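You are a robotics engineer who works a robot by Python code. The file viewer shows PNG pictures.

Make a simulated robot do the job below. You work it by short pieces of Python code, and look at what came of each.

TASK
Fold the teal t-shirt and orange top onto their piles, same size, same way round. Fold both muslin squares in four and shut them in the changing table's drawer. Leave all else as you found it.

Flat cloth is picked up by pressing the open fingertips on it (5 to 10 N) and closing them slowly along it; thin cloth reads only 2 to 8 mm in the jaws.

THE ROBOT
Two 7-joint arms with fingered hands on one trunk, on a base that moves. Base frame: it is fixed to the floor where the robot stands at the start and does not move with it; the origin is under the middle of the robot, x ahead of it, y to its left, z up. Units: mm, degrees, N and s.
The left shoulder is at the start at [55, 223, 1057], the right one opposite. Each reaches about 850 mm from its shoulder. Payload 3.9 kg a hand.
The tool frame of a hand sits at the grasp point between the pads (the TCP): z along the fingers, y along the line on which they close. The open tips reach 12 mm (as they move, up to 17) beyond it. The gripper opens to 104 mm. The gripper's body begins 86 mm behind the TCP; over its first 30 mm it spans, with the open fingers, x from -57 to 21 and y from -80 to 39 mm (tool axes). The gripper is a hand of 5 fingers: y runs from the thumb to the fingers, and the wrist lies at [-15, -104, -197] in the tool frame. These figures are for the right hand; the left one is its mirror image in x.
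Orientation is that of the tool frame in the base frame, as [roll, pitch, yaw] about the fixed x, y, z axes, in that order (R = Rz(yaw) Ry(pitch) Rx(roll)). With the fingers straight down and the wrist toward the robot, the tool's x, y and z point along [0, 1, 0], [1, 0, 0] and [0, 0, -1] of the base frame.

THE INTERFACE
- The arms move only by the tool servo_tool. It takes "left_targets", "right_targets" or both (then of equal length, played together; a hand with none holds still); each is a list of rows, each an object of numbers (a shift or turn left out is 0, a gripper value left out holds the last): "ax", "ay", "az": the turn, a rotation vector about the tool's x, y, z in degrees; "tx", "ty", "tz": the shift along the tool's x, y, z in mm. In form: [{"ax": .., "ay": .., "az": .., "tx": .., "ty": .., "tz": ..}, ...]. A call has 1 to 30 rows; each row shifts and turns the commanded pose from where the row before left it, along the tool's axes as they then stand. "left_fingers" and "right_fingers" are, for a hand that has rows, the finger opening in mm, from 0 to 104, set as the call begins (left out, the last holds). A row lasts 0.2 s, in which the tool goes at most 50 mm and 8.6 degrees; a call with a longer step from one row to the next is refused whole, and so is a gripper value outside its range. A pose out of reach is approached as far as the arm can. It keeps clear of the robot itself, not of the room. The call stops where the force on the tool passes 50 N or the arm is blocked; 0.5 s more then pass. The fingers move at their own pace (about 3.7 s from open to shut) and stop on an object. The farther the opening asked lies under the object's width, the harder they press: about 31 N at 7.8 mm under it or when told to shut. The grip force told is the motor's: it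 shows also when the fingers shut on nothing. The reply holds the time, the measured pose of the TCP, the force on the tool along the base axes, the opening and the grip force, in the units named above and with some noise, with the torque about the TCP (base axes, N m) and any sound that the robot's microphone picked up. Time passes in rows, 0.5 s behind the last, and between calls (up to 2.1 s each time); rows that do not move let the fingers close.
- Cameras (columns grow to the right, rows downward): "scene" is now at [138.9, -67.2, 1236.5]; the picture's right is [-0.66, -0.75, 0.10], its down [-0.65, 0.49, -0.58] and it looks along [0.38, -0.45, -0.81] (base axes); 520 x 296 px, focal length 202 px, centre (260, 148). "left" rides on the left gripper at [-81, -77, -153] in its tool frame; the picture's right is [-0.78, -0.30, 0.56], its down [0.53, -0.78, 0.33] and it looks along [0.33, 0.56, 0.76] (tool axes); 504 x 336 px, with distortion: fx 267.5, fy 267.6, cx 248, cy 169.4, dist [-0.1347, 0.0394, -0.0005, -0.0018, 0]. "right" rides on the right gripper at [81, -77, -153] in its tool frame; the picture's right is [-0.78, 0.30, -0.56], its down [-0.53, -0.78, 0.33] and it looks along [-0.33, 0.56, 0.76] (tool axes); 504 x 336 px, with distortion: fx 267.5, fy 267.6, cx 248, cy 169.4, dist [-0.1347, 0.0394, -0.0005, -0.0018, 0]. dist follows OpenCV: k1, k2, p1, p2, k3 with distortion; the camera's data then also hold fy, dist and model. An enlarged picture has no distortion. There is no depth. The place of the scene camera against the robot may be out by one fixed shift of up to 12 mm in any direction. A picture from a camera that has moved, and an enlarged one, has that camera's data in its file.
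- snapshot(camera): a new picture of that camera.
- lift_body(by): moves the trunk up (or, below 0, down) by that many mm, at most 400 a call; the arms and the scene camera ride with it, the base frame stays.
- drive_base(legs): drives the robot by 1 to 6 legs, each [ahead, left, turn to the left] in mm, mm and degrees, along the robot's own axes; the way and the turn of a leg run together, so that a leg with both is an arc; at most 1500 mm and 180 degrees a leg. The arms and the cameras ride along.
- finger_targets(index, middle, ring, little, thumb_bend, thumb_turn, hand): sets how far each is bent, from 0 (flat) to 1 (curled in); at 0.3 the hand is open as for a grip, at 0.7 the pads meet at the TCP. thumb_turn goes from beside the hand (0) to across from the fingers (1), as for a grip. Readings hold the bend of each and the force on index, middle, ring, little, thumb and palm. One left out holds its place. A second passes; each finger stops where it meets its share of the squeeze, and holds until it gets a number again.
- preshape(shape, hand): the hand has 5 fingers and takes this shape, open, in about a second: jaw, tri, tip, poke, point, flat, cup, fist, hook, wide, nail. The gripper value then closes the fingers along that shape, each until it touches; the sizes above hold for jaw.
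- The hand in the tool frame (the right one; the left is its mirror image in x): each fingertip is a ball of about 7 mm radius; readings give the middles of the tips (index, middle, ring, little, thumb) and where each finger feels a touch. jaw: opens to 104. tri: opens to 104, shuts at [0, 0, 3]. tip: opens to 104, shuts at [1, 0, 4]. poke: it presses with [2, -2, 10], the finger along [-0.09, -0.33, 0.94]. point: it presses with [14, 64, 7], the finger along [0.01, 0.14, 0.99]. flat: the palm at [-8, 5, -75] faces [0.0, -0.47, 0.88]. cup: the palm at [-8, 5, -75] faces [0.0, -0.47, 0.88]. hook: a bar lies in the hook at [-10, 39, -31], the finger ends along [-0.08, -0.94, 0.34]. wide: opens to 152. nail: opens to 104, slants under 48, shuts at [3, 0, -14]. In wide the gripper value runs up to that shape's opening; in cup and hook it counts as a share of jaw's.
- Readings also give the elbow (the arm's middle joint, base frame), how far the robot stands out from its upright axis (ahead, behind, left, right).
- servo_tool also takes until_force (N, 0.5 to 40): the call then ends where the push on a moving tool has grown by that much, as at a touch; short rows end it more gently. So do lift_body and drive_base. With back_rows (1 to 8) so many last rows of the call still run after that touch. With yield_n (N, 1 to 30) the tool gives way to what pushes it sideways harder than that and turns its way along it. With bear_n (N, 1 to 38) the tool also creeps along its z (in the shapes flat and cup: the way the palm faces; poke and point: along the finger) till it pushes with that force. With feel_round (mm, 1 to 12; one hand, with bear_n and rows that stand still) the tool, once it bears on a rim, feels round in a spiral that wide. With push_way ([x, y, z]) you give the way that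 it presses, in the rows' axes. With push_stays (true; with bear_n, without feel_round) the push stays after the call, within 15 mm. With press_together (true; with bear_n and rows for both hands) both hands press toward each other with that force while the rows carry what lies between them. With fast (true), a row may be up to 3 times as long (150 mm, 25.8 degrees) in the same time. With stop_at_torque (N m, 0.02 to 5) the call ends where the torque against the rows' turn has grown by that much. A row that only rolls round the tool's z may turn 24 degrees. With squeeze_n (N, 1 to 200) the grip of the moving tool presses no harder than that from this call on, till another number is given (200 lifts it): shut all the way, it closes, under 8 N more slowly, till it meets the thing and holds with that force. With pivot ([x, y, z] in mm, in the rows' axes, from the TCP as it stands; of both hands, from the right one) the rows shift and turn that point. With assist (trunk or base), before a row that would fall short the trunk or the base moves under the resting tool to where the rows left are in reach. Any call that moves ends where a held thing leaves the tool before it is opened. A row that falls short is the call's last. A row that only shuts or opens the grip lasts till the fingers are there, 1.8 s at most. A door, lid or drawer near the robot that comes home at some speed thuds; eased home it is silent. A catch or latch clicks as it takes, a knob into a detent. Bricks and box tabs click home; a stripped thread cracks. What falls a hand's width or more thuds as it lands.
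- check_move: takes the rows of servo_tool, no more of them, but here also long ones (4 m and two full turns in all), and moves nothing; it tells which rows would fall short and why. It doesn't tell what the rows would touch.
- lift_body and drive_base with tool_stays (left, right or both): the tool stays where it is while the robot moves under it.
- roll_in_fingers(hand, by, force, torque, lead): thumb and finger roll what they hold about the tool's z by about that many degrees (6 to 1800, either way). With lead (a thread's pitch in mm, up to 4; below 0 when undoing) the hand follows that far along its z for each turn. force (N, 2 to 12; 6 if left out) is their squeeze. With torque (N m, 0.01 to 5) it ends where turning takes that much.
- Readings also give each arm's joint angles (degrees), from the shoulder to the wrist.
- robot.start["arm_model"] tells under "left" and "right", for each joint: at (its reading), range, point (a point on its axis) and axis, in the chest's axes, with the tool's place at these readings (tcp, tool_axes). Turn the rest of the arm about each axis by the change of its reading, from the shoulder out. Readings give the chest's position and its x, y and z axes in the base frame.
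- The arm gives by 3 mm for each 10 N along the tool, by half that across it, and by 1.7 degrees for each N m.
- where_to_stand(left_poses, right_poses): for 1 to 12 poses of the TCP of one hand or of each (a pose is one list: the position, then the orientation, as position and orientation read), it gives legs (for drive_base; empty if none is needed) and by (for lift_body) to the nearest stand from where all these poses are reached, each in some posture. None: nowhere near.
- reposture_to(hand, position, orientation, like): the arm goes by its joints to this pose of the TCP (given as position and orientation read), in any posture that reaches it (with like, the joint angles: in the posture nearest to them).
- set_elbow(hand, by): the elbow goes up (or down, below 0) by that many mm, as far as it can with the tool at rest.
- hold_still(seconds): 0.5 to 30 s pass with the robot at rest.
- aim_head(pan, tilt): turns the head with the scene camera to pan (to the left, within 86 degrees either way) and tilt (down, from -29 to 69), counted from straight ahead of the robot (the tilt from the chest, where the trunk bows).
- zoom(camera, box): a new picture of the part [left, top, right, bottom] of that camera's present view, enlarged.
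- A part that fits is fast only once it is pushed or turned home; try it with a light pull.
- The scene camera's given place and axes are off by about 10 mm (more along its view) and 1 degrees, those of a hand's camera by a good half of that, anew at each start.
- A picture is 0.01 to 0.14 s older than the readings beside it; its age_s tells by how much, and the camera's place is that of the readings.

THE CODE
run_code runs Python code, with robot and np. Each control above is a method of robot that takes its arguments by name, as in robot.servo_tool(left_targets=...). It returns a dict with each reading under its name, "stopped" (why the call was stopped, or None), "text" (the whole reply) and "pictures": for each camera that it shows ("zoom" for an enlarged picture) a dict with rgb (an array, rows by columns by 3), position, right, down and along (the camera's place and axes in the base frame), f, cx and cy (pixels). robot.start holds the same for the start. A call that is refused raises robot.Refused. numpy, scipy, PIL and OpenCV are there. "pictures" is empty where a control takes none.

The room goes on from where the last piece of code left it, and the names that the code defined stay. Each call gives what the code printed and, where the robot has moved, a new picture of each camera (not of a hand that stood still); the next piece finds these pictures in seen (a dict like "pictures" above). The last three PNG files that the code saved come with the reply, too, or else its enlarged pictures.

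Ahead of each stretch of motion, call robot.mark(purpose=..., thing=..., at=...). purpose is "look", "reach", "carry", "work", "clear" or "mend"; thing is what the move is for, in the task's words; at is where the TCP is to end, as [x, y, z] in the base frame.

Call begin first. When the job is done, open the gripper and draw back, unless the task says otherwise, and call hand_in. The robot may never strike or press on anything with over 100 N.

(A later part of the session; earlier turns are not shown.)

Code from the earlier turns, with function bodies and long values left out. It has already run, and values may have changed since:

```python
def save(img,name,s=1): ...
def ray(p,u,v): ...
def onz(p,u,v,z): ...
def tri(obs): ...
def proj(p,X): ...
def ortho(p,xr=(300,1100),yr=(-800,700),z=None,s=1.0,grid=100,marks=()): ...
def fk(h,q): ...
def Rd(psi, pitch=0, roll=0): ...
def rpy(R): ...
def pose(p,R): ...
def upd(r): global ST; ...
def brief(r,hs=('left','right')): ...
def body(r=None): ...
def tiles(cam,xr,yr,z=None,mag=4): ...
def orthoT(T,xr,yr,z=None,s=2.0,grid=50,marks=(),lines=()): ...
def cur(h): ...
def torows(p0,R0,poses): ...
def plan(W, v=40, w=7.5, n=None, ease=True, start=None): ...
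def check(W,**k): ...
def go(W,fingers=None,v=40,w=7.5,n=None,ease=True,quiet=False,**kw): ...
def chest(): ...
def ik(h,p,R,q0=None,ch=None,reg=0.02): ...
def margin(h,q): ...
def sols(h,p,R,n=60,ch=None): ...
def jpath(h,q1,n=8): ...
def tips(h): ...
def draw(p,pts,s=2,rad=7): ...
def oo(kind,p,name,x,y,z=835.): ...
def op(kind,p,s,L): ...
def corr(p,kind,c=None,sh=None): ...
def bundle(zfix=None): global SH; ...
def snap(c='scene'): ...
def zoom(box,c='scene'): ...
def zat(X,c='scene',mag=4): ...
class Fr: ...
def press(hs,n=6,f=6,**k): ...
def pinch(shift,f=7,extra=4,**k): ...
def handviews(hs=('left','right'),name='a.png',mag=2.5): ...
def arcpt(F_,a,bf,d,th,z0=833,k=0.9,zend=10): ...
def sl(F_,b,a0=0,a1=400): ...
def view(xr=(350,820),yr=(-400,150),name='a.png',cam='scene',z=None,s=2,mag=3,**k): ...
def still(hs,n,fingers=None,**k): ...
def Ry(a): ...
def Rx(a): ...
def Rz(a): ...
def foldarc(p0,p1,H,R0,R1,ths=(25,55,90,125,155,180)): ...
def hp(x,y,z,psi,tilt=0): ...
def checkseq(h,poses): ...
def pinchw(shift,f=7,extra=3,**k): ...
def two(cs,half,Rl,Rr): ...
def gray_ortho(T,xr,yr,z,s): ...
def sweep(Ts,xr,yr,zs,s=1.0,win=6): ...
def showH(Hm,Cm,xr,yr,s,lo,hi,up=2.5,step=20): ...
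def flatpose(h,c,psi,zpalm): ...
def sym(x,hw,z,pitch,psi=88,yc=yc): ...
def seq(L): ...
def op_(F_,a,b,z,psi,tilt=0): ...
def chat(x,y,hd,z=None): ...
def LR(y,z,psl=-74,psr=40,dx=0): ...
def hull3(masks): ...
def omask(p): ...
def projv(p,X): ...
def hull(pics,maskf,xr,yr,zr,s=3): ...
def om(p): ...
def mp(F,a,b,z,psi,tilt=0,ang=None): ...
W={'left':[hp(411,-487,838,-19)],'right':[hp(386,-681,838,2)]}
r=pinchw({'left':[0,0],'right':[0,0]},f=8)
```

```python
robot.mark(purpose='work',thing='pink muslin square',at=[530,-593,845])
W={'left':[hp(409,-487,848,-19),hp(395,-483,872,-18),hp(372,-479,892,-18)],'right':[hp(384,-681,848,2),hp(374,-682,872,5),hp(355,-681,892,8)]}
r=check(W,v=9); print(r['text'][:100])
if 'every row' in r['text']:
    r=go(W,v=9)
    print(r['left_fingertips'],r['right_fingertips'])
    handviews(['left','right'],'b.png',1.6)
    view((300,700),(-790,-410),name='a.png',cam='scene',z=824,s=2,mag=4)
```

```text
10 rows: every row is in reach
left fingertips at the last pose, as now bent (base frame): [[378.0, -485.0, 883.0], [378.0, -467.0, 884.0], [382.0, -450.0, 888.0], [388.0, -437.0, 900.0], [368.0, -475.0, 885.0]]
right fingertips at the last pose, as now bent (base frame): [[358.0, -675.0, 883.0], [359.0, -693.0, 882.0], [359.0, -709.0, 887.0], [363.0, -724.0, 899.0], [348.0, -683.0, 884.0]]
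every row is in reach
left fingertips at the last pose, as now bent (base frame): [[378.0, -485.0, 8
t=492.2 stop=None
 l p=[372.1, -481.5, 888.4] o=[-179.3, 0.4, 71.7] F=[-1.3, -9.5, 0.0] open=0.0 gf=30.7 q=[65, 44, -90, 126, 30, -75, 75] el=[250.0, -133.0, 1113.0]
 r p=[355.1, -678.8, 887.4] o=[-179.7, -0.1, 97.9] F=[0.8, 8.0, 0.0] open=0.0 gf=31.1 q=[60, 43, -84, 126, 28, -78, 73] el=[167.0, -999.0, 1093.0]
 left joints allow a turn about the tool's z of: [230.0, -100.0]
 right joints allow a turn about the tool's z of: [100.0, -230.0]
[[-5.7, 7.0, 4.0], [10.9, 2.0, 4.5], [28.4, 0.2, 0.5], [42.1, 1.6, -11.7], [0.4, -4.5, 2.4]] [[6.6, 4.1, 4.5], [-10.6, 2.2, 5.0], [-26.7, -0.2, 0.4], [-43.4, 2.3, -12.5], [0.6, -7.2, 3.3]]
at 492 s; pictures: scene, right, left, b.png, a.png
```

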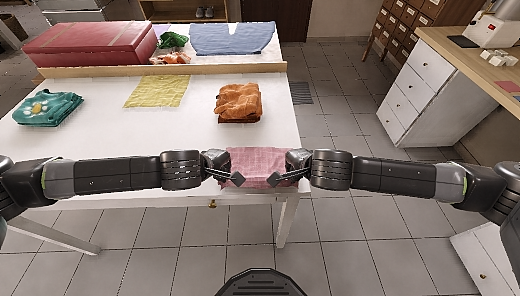

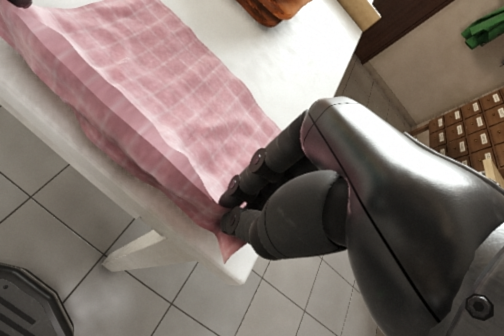

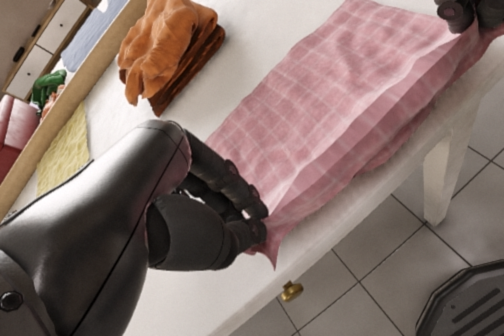

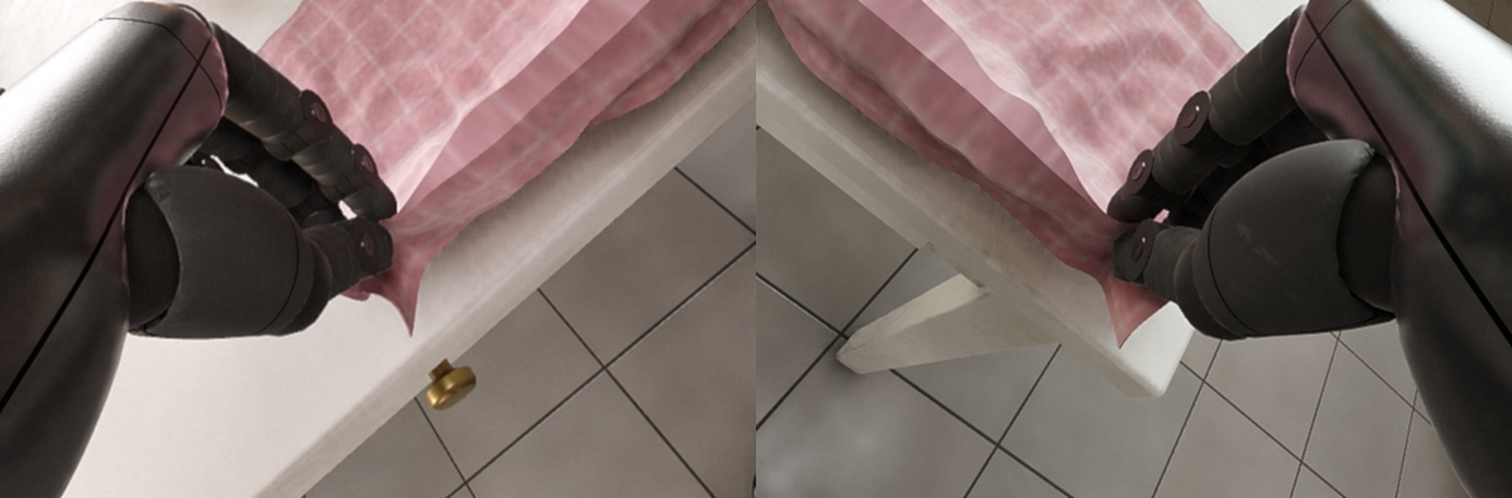

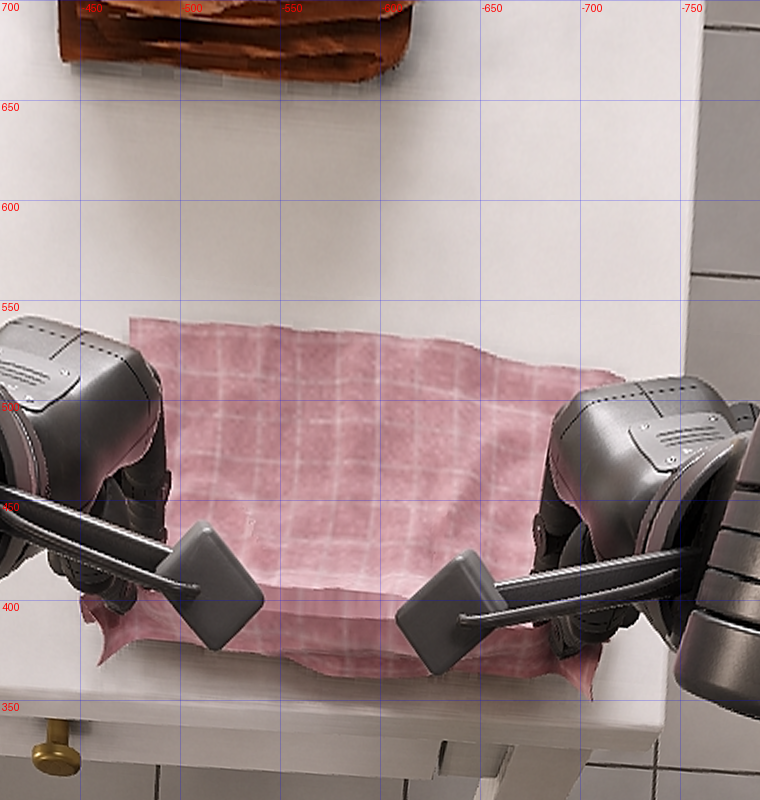

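```python
MF=Fr((363.5,-580),-5); A0=-5
def pair(F,ang,a,b,z,half=97,psi=13,tilt=0):
    return (F(a,b+half,z),Rd(ang-psi,tilt)),(F(a,b-half,z),Rd(ang+psi,tilt))
def WP(pts): return {'left':[p[0] for p in pts],'right':[p[1] for p in pts]}
W=WP([pair(MF,A0,15,5,930),pair(MF,A0,33,15,1000),pair(MF,A0,36,22,1050),pair(MF,A0,36,25,1072)])
r=check(W,v=18); print(r['text'][:100])
if 'every row' in r['text']:
    r=go(W,v=18)
    pS=zat([400,-560,940],'scene',2.5); save(pS['rgb'],'a.png',2)
```

```text
13 rows: every row is in reach
left fingertips at the last pose, as now bent (base frame): [[415.0, -466.0, 1068.0], [415.0, -448.0, 1068.0], [418.0, -432.0, 1072.0], [425.0, -418.0, 1084.0], [406.0, -457.0, 1069.0]]
right fingertips at the last pose, as now bent (base frame): [[396.0, -650.0, 1067.0], [397.0, -668.0, 1067.0], [397.0, -684.0, 1072.0], [401.0, -700.0, 1084.0], [386.0, -658.0, 1069.0]]
every row is in reach
left fingertips at the last pose, as now bent (base frame): [[415.0, -466.0, 1
t=495.1 stop=None
 l p=[409.8, -460.2, 1071.4] o=[179.9, -0.3, 72.3] F=[-1.5, -5.7, 0.3] open=0.0 gf=30.8 q=[87, 47, -76, 126, 61, -85, 64] el=[263.0, -122.1, 1210.0]
 r p=[393.2, -655.1, 1071.1] o=[-179.6, 0.1, 97.8] F=[0.1, 4.0, -0.2] open=0.0 gf=30.5 q=[82, 35, -70, 122, 57, -94, 67] el=[228.0, -968.0, 1185.0]
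 left joints allow a turn about the tool's z of: [220.0, -140.0]
 right joints allow a turn about the tool's z of: [140.0, -220.0]
at 495 s; pictures: scene, right, left, a.png
```

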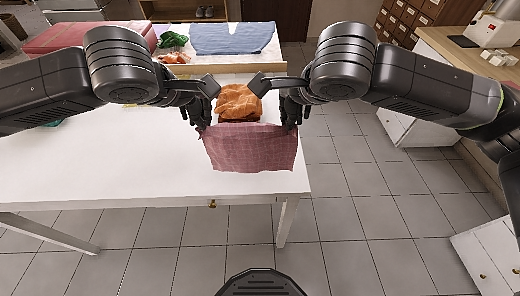

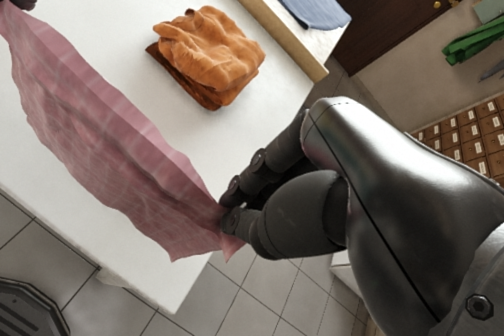

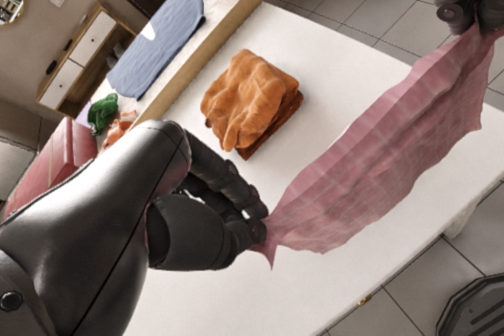

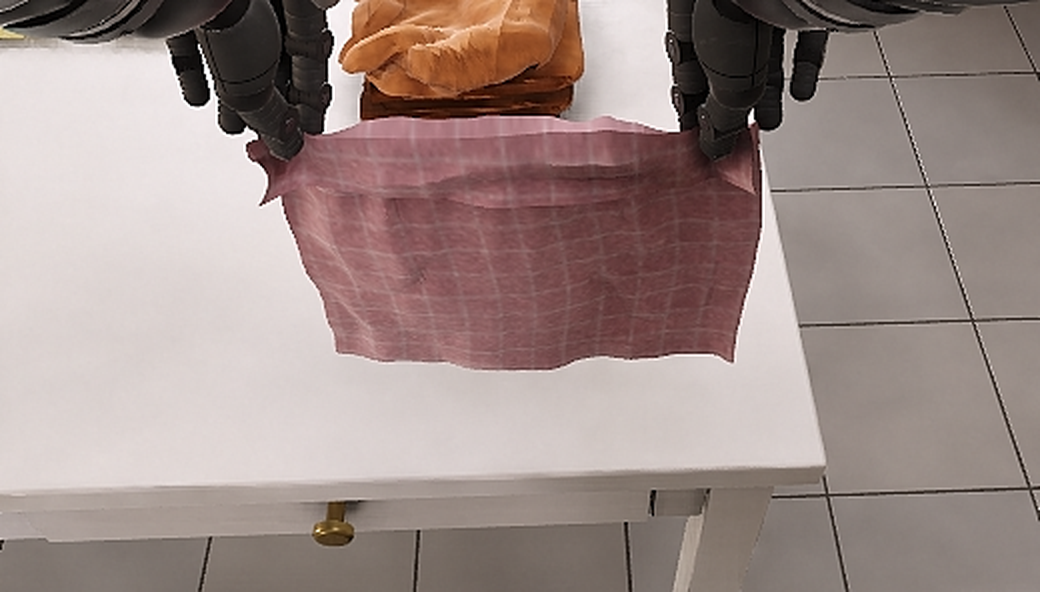

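```python
pR=snap('right'); pL=snap('left')
print('R corner',tri([(pS,366.5,181),(pR,171,262)]))
print('R corner via L',tri([(pS,366.5,181),(pL,480,129)]))
print('L corner',tri([(pS,168,176),(pL,322,254)]))
print('L corner via R',tri([(pS,168,176),(pR,12,78)]))
print('tail L',tri([(pS,130,103),(pL,272,269)]))
print('tail R',tri([(pS,378,97),(pR,226,262)]))
```

```text
R corner (array([ 387.3, -686.2,  871. ]), [0.6, 0.6])
R corner via L (array([ 386.9, -686.3,  871.1]), [0.6, 0.6])
L corner (array([ 424.3, -441. ,  861.8]), [0.0, 0.0])
L corner via R (array([ 411.3, -439.6,  917.5]), [23.0, 23.0])
tail L (array([ 386.5, -443.3, 1046.5]), [0.1, 0.1])
tail R (array([ 368.8, -673.2, 1049. ]), [0.2, 0.2])
at 496 s; pictures: none, as the robot has not moved
```

```python
k=dict(half=95.5)
W=WP([pair(MF,A0,33,25,1045,**k),pair(MF,A0,42,25,1027,**k),pair(MF,A0,65,25,1005,**k),pair(MF,A0,105,25,968,**k),pair(MF,A0,145,25,932,**k),pair(MF,A0,168,25,912,**k)])
r=check(W,v=15); print(r['text'][:100])
if 'every row' in r['text']:
    r=go(W,v=15)
    pS=zat([470,-560,860],'scene',3); save(pS['rgb'],'b.png',2)
    view((330,620),(-750,-390),name='a.png',cam='scene',z=825,s=2.5,mag=4)
```

```text
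18 rows: every row is in reach
left fingertips at the last pose, as now bent (base frame): [[547.0, -479.0, 908.0], [547.0, -462.0, 908.0], [550.0, -445.0, 912.0], [557.0, -431.0, 924.0], [538.0, -470.0, 909.0]]
right fingertips at the last pose, as now bent (base frame): [[529.0, -660.0, 909.0], [529.0, -678.0, 908.0], [530.0, -694.0, 913.0], [534.0, -710.0, 925.0], [519.0, -668.0, 910.0]]
every row is in reach
left fingertips at the last pose, as now bent (base frame): [[547.0, -479.0, 9
t=500.2 stop=None
 l p=[541.5, -473.5, 913.0] o=[179.9, -0.1, 72.3] F=[-0.8, -2.9, 0.3] open=0.0 gf=31.0 q=[73, 37, -85, 93, 47, -60, 53] el=[285.0, -171.0, 1140.0]
 r p=[526.3, -666.4, 913.0] o=[179.7, 0.0, 97.9] F=[0.0, 1.6, 0.4] open=0.0 gf=30.9 q=[70, 28, -80, 90, 42, -66, 54] el=[233.0, -933.0, 1118.0]
 left joints allow a turn about the tool's z of: [110.0, -130.0]
 right joints allow a turn about the tool's z of: [120.0, -110.0]
at 500 s; pictures: scene, right, left, b.png, a.png
```

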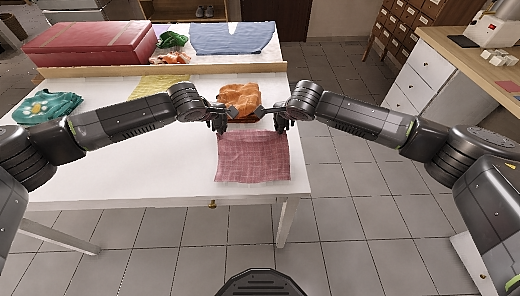

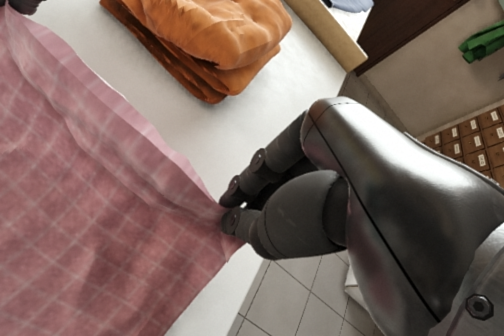

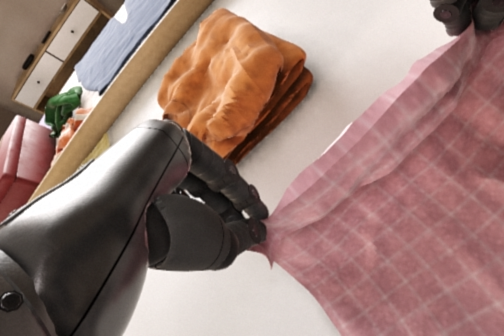

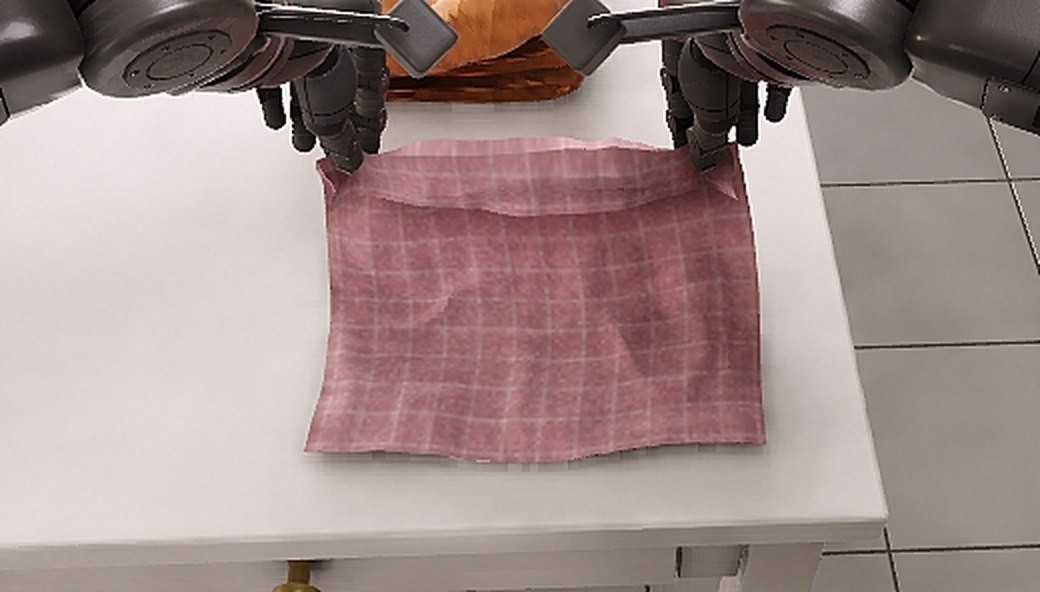

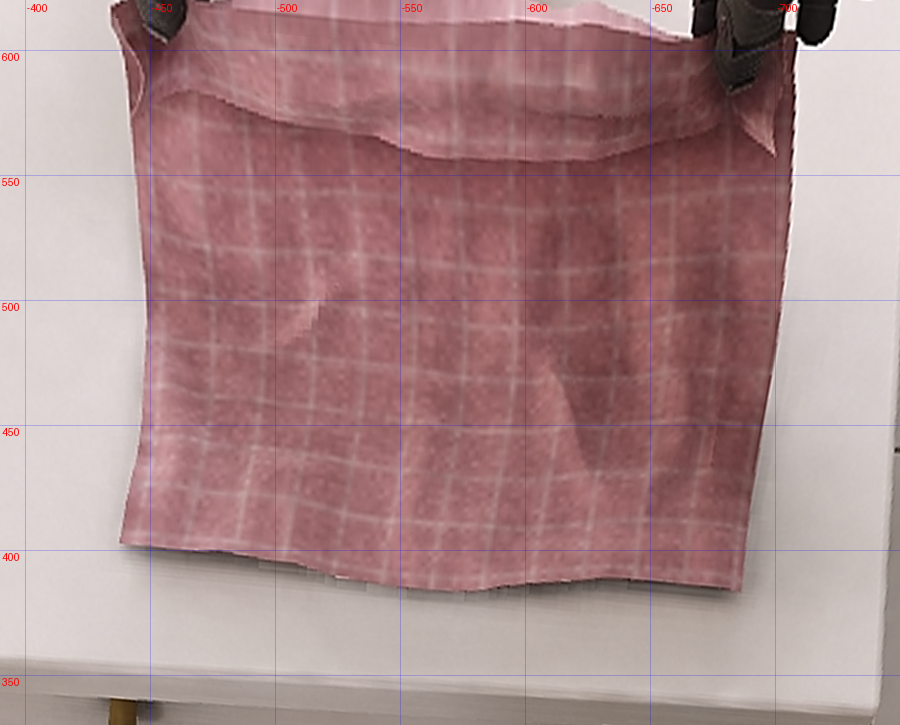

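```python
k=dict(half=95)
W=WP([pair(MF,A0,140,24,906,tilt=-4,**k),pair(MF,A0,105,23,892,tilt=-10,**k),pair(MF,A0,70,23,877,tilt=-16,**k),pair(MF,A0,50,23,866,tilt=-18,**k),pair(MF,A0,52,23,852,tilt=-14,**k),pair(MF,A0,60,23,840,tilt=-4,**k)])
r=check(W,v=12); print(r['text'][:100])
if 'every row' in r['text']:
    r=go(W,v=12)
    handviews(['left','right'],'b.png',1.3)
    view((330,620),(-750,-390),name='a.png',cam='scene',z=828,s=2.5,mag=4)
```

```text
16 rows: every row is in reach
left fingertips at the last pose, as now bent (base frame): [[438.0, -473.0, 835.0], [439.0, -455.0, 835.0], [443.0, -438.0, 839.0], [450.0, -425.0, 851.0], [430.0, -464.0, 836.0]]
right fingertips at the last pose, as now bent (base frame): [[419.0, -651.0, 836.0], [420.0, -669.0, 835.0], [420.0, -685.0, 840.0], [426.0, -701.0, 852.0], [409.0, -660.0, 838.0]]
every row is in reach
left fingertips at the last pose, as now bent (base frame): [[438.0, -473.0, 8
t=503.8 stop=None
 l p=[432.5, -466.1, 839.9] o=[-175.6, 0.1, 71.8] F=[-0.9, -2.2, 0.7] open=0.0 gf=30.7 q=[64, 42, -89, 109, 35, -64, 65] el=[253.0, -144.0, 1104.0]
 r p=[415.9, -658.1, 840.8] o=[-175.6, 0.3, 98.0] F=[-0.4, 1.5, 1.2] open=0.0 gf=31.1 q=[60, 33, -85, 106, 33, -71, 66] el=[197.0, -956.0, 1078.0]
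 left joints allow a turn about the tool's z of: [200.0, -130.0]
 right joints allow a turn about the tool's z of: [130.0, -200.0]
at 504 s; pictures: scene, right, left, b.png, a.png
```

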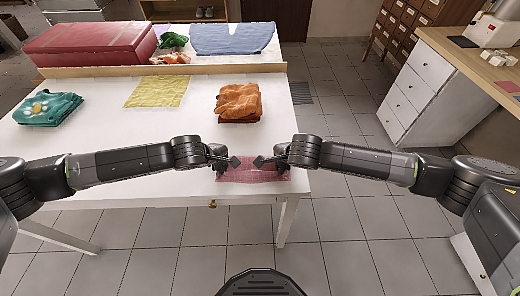

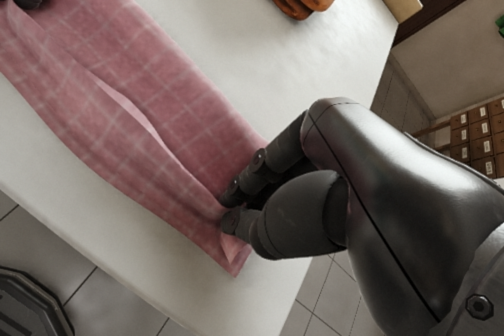

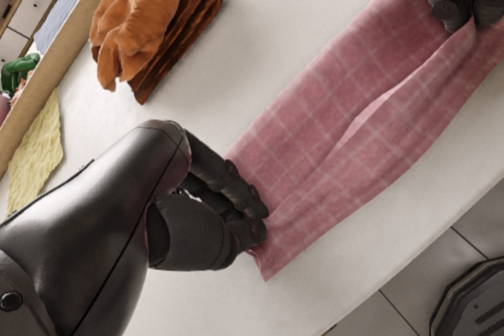

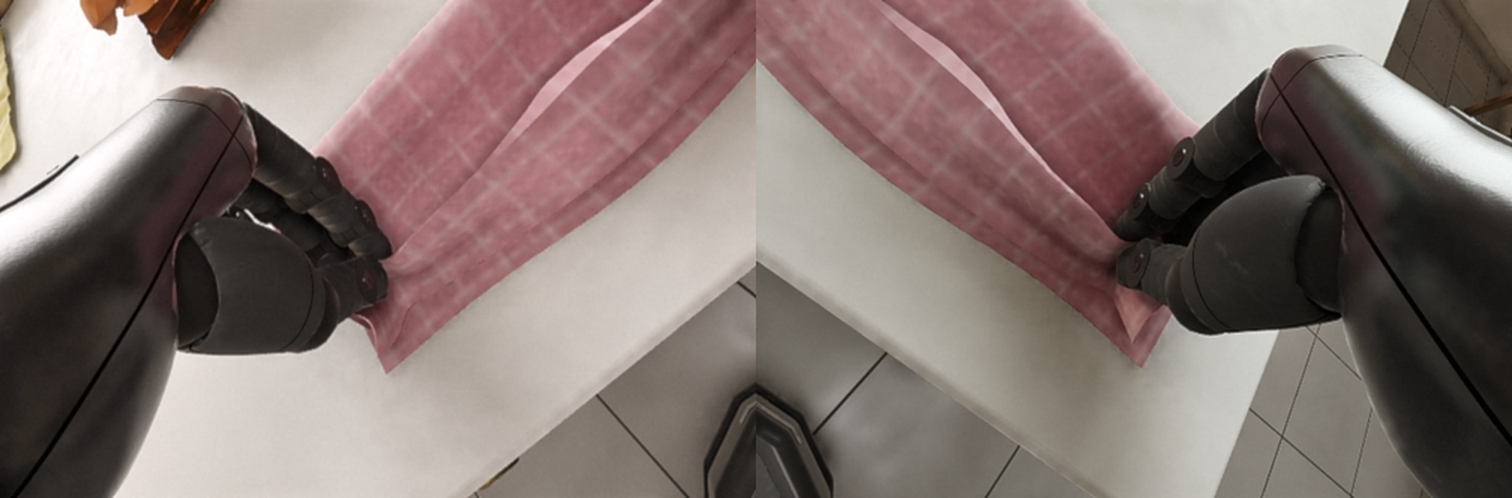

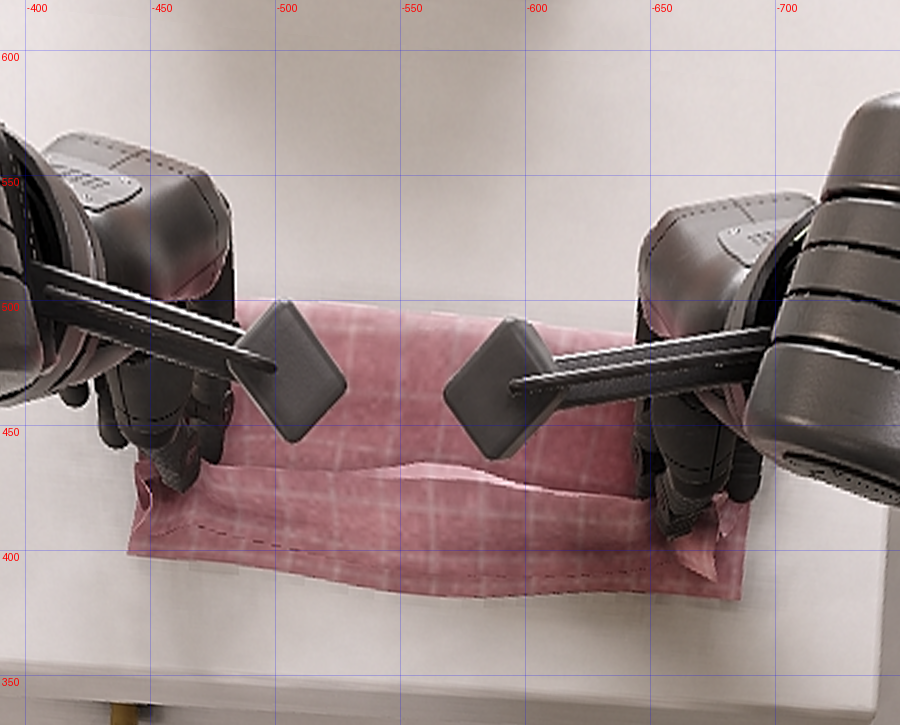

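```python
robot.mark(purpose='clear',thing='pink muslin square',at=[440,-560,950])
W=WP([pair(MF,A0,61,23,836,tilt=0,**k)])
r=go(W,n=1,quiet=True)
W=WP([pair(MF,A0,63,23,835.5,tilt=0,**k)])
r=go(W,{'left':38,'right':38},n=8)
W=WP([pair(MF,A0,63,23,865,half=97),pair(MF,A0,70,23,915,half=108),pair(MF,A0,80,23,950,half=120,psi=16)])
r=go(W,v=25,quiet=True)
handviews(['left','right'],'b.png',1.3)
view((330,620),(-750,-390),name='a.png',cam='scene',z=828,s=2.5,mag=4)
```

```text
t=507.1 stop=None
 l p=[436.4, -468.4, 835.0] o=[-179.7, -0.1, 72.3] F=[-0.4, -0.2, 0.2] open=37.6 gf=0.1 q=[62, 42, -90, 110, 28, -62, 70] el=[249.0, -142.0, 1099.0]
 r p=[420.4, -657.3, 834.8] o=[179.9, 0.0, 98.0] F=[-0.5, -1.3, 0.0] open=37.9 gf=0.1 q=[59, 34, -86, 107, 26, -68, 69] el=[192.0, -960.0, 1073.0]
 left joints allow a turn about the tool's z of: [40.0, -120.0]
 right joints allow a turn about the tool's z of: [120.0, -210.0]
at 509 s; pictures: scene, right, left, b.png, a.png
```

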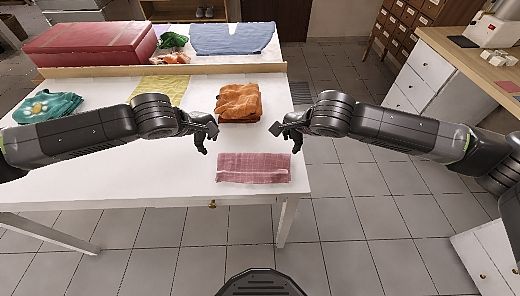

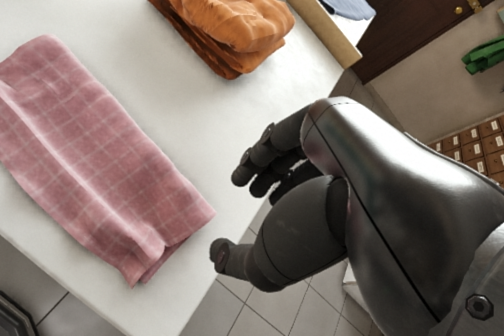

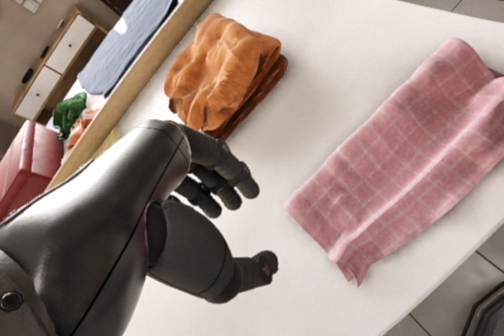

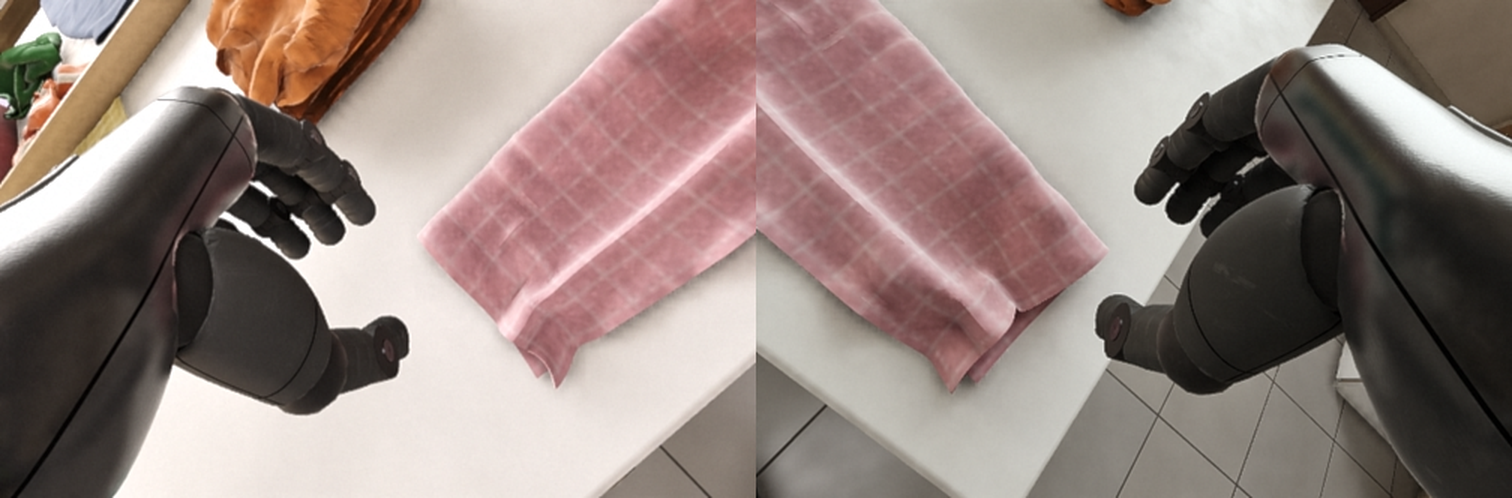

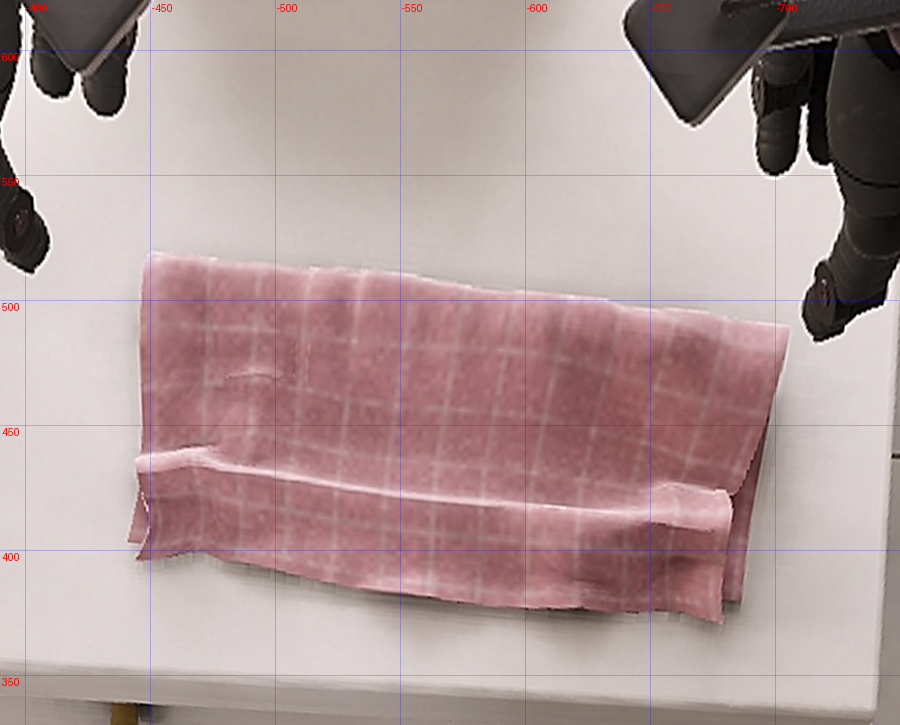

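```python
robot.mark(purpose='reach',thing='yellow muslin square',at=[832,-142,835])
r=robot.drive_base(legs=[[163,448,0]]); upd(r); brief(r); body(r)
view((740,1100),(-330,50),name='a.png',cam='scene',z=824,s=2,mag=5)
view((740,1100),(-330,50),name='b.png',cam='left',z=824,s=2,mag=3)
view((740,1100),(-330,50),name='c.png',cam='right',z=824,s=2,mag=3)
```

```text
t=512.1 stop=None
 l p=[660.1, -17.9, 950.1] o=[179.8, -0.1, 68.6] F=[-0.7, -0.1, 0.6] open=37.6 gf=0.1 q=[75, 49, -84, 116, 47, -66, 57] el=[453.0, 314.0, 1160.0]
 r p=[638.5, -257.9, 949.0] o=[179.9, 0.0, 101.1] F=[-0.3, -1.1, -0.2] open=37.9 gf=0.0 q=[70, 40, -79, 114, 44, -73, 59] el=[398.0, -563.0, 1133.0]
{'trunk travel left (down, up)': [-335.0, 57.0], 'robot x, y, heading': [178.5, -121.4, -5.3], 'stands out': [540.0, 340.0, 520.0, 490.0], 'chest position': [153.0, -117.2, 1220.6], 'chest axes': [[0.9956, -0.0927, -0.0145], [0.0927, 0.9957, -0.0008], [0.0146, -0.0005, 0.9999]], 'head pan, tilt': [-0.1, 50.0]}
at 512 s; pictures: scene, right, left, a.png, b.png, c.png
```

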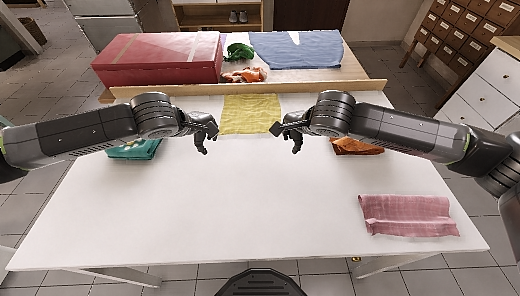

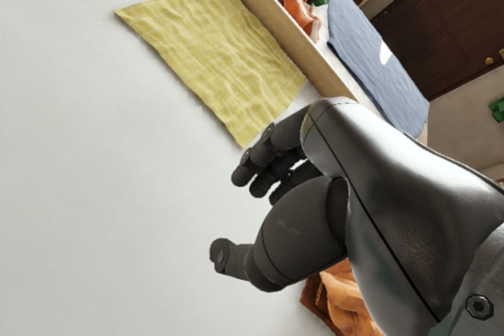

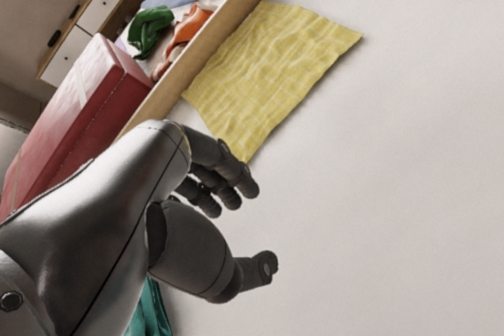

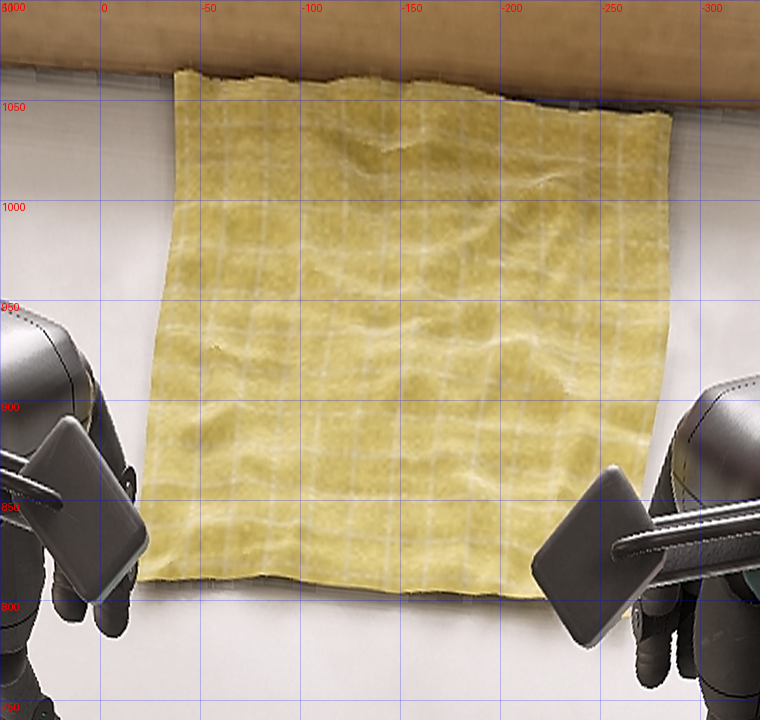

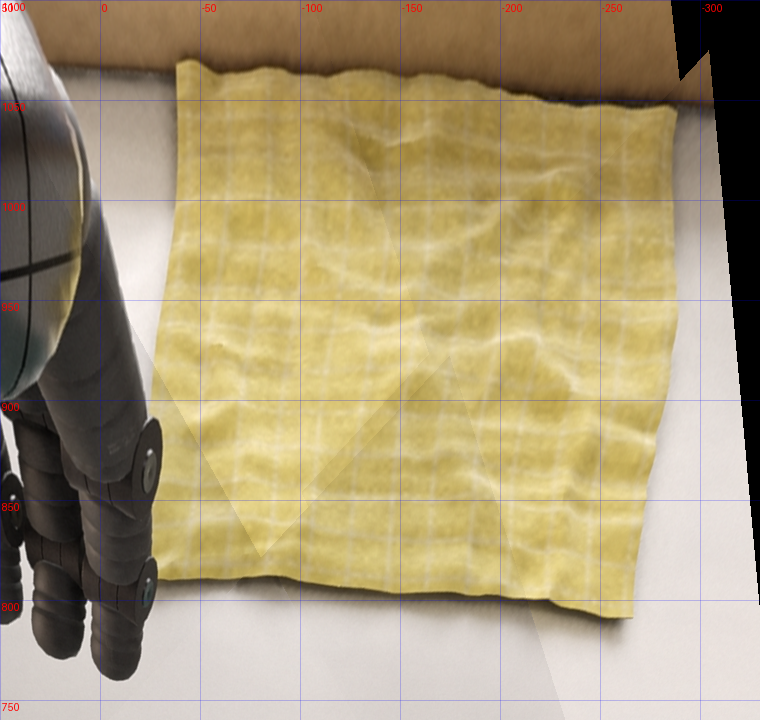

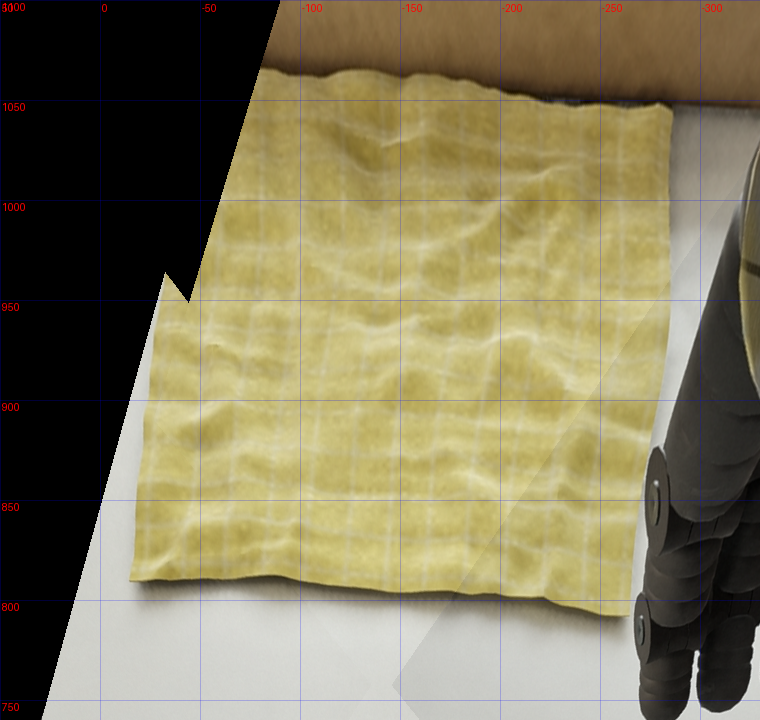

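```python
YF=Fr((800,-140.5),-4.3); AY=-4.3
W=WP([pair(YF,AY,0,0,905,half=106,psi=13),pair(YF,AY,31,0,865,half=101,psi=10),pair(YF,AY,33,0,841,half=101,psi=10)])
r=check(W,v=35); print(r['text'][:100])
if 'every row' in r['text']:
    r=go(W,{'left':35,'right':35},v=35,quiet=True)
    r=press(['left','right'],n=6,f=8)
    handviews(['left','right'],'b.png',2.2)
```

```text
9 rows: every row is in reach
left fingertips at the last pose, as now bent (base frame): [[864.0, -55.0, 838.0], [868.0, -38.0, 838.0], [873.0, -22.0, 842.0], [878.0, -8.0, 854.0], [814.0, -36.0, 838.0]]
right fingertips at the last pose, as now bent (base frame): [[850.0, -235.0, 837.0], [853.0, -252.0, 837.0], [853.0, -268.0, 841.0], [857.0, -284.0, 853.0], [798.0, -247.0, 838.0]]
every row is in reach
left fingertips at the last pose, as now bent (base frame): [[864.0, -55.0, 83
t=516.6 stop=None
 l p=[840.9, -43.0, 832.5] o=[179.9, 0.2, 75.9] F=[-1.4, 0.3, 9.9] open=35.2 gf=0.0 q=[68, 22, -84, 57, 51, -45, 38] el=[508.9, 176.0, 1105.0]
 r p=[825.4, -243.5, 832.1] o=[179.9, 0.1, 95.8] F=[-0.5, -1.1, 9.0] open=35.2 gf=0.1 q=[67, 11, -79, 50, 46, -48, 37] el=[464.0, -414.0, 1093.0]
 left_mean force: [-0.25, 0.18, 4.48]
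 left_touch: [None, None, None, None, [-2.2, -28.2, 11.7]]
 right_mean force: [-0.45, -1.46, 3.98]
 left joints allow a turn about the tool's z of: [50.0, -70.0]
 right joints allow a turn about the tool's z of: [50.0, -40.0]
   left [0.1, 0.0, 0.1, 0.0, 2.1, 0.0] [[-5.9, 24.6, 3.8], [11.0, 24.2, 3.8], [28.3, 24.9, 0.7], [42.9, 27.2, -12.0], [1.1, -24.9, 2.6]]
   right [0.0, 0.0, 0.1, 0.0, 0.0, 0.0] [[6.1, 23.8, 3.2], [-11.1, 24.1, 4.0], [-26.9, 25.4, 0.0], [-42.2, 27.7, -12.5], [0.2, -24.8, 3.7]]
at 517 s; pictures: scene, right, left, b.png
```

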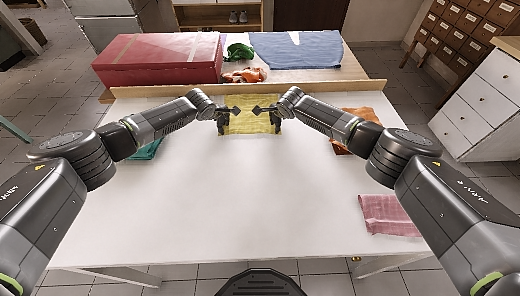

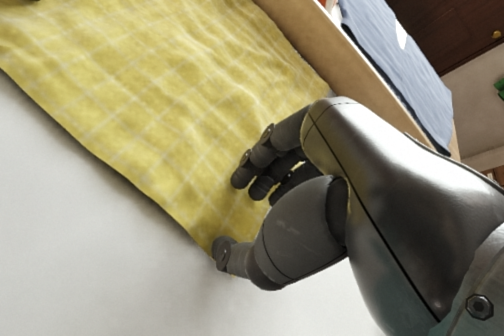

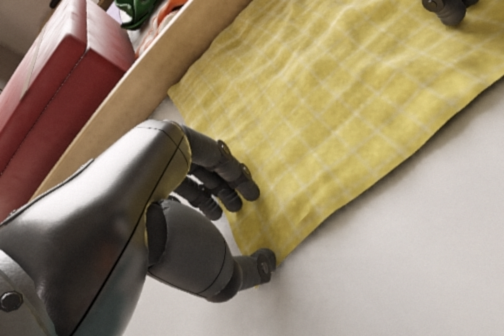

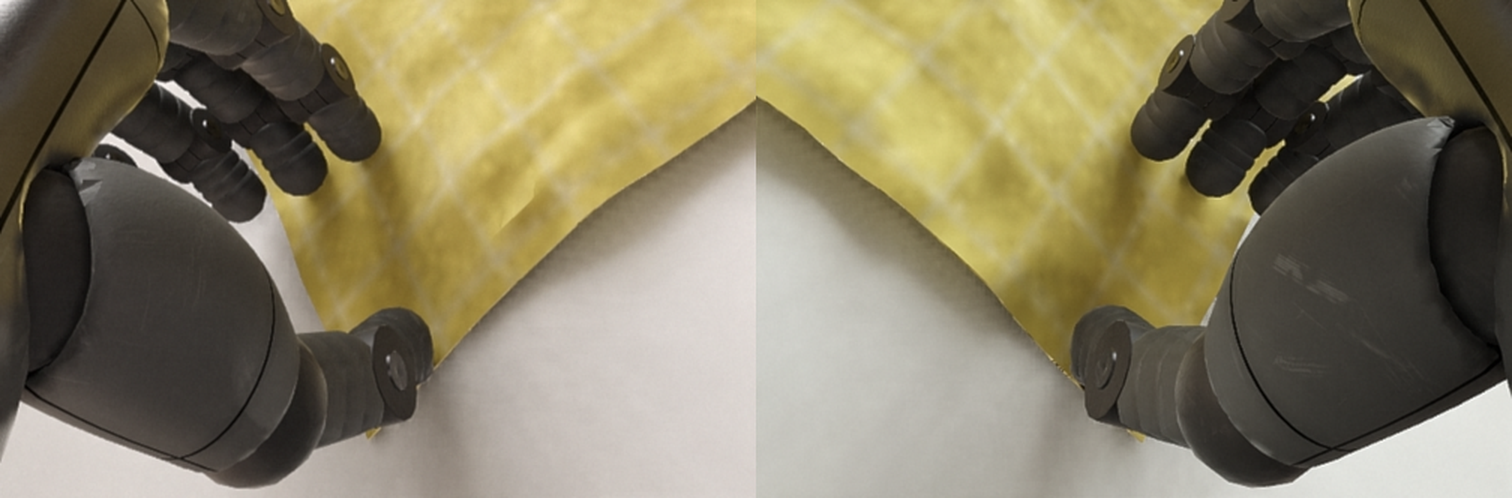

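```python
r=pinchw({'left':[0,-2],'right':[0,2]},f=8)
robot.mark(purpose='work',thing='yellow muslin square',at=[440,-250,840])
W=WP([pair(YF,AY,32,0,848,half=97.5,psi=10),pair(YF,AY,20,0,875,half=97,psi=10)])
r=go(W,v=9)
print(r['left_fingertips'],r['right_fingertips'])
handviews(['left','right'],'b.png',1.8)
```

```text
t=520.8 stop=None
 l p=[841.1, -45.2, 833.0] o=[179.6, 0.2, 75.8] F=[0.0, -0.5, 7.8] open=0.0 gf=30.9 q=[68, 22, -84, 57, 51, -45, 39] el=[509.0, 176.0, 1104.0]
 r p=[825.7, -241.8, 832.2] o=[179.6, 0.2, 95.8] F=[-1.1, -1.5, 8.8] open=0.0 gf=31.2 q=[67, 11, -79, 50, 46, -48, 38] el=[464.0, -414.0, 1092.0]
 left_mean force: [0.15, -0.49, 7.98]
 right_mean force: [-0.53, -1.11, 7.97]
 left joints allow a turn about the tool's z of: [50.0, -70.0]
 right joints allow a turn about the tool's z of: [50.0, -40.0]
   left [0.0, 0.0, 0.0, 0.0, 0.0, 0.0] [[-6.1, 3.8, 3.9], [9.6, -0.2, 3.4], [28.7, 0.1, -0.1], [42.3, 2.0, -11.3], [-0.9, -9.0, 3.6]]
   right [0.0, 0.0, 0.0, 0.1, 0.0, 0.0] [[6.4, 1.4, 3.9], [-10.0, 1.0, 3.6], [-26.9, -1.4, 0.8], [-41.9, 1.2, -13.1], [-0.4, -6.1, 2.6]]
t=522.7 stop=None
 l p=[826.9, -45.5, 870.1] o=[-179.9, -0.2, 75.9] F=[-0.3, -0.3, 0.3] open=0.0 gf=30.6 q=[71, 26, -83, 67, 50, -52, 43] el=[508.0, 197.0, 1119.0]
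 r p=[812.3, -239.0, 869.2] o=[-179.7, -0.3, 95.8] F=[-0.4, -1.3, 0.1] open=0.0 gf=30.8 q=[69, 15, -78, 60, 45, -55, 42] el=[462.0, -438.9, 1104.0]
 left joints allow a turn about the tool's z of: [60.0, -80.0]
 right joints allow a turn about the tool's z of: [60.0, -50.0]
[[-7.3, 4.3, 3.5], [9.6, -0.2, 3.4], [28.7, 0.1, -0.1], [42.3, 2.0, -11.3], [-0.9, -9.0, 3.6]] [[6.4, 1.4, 3.9], [-10.0, 1.0, 3.6], [-26.9, -1.4, 0.8], [-41.9, 1.2, -13.1], [-0.4, -6.1, 2.6]]
at 523 s; pictures: scene, right, left, b.png
```

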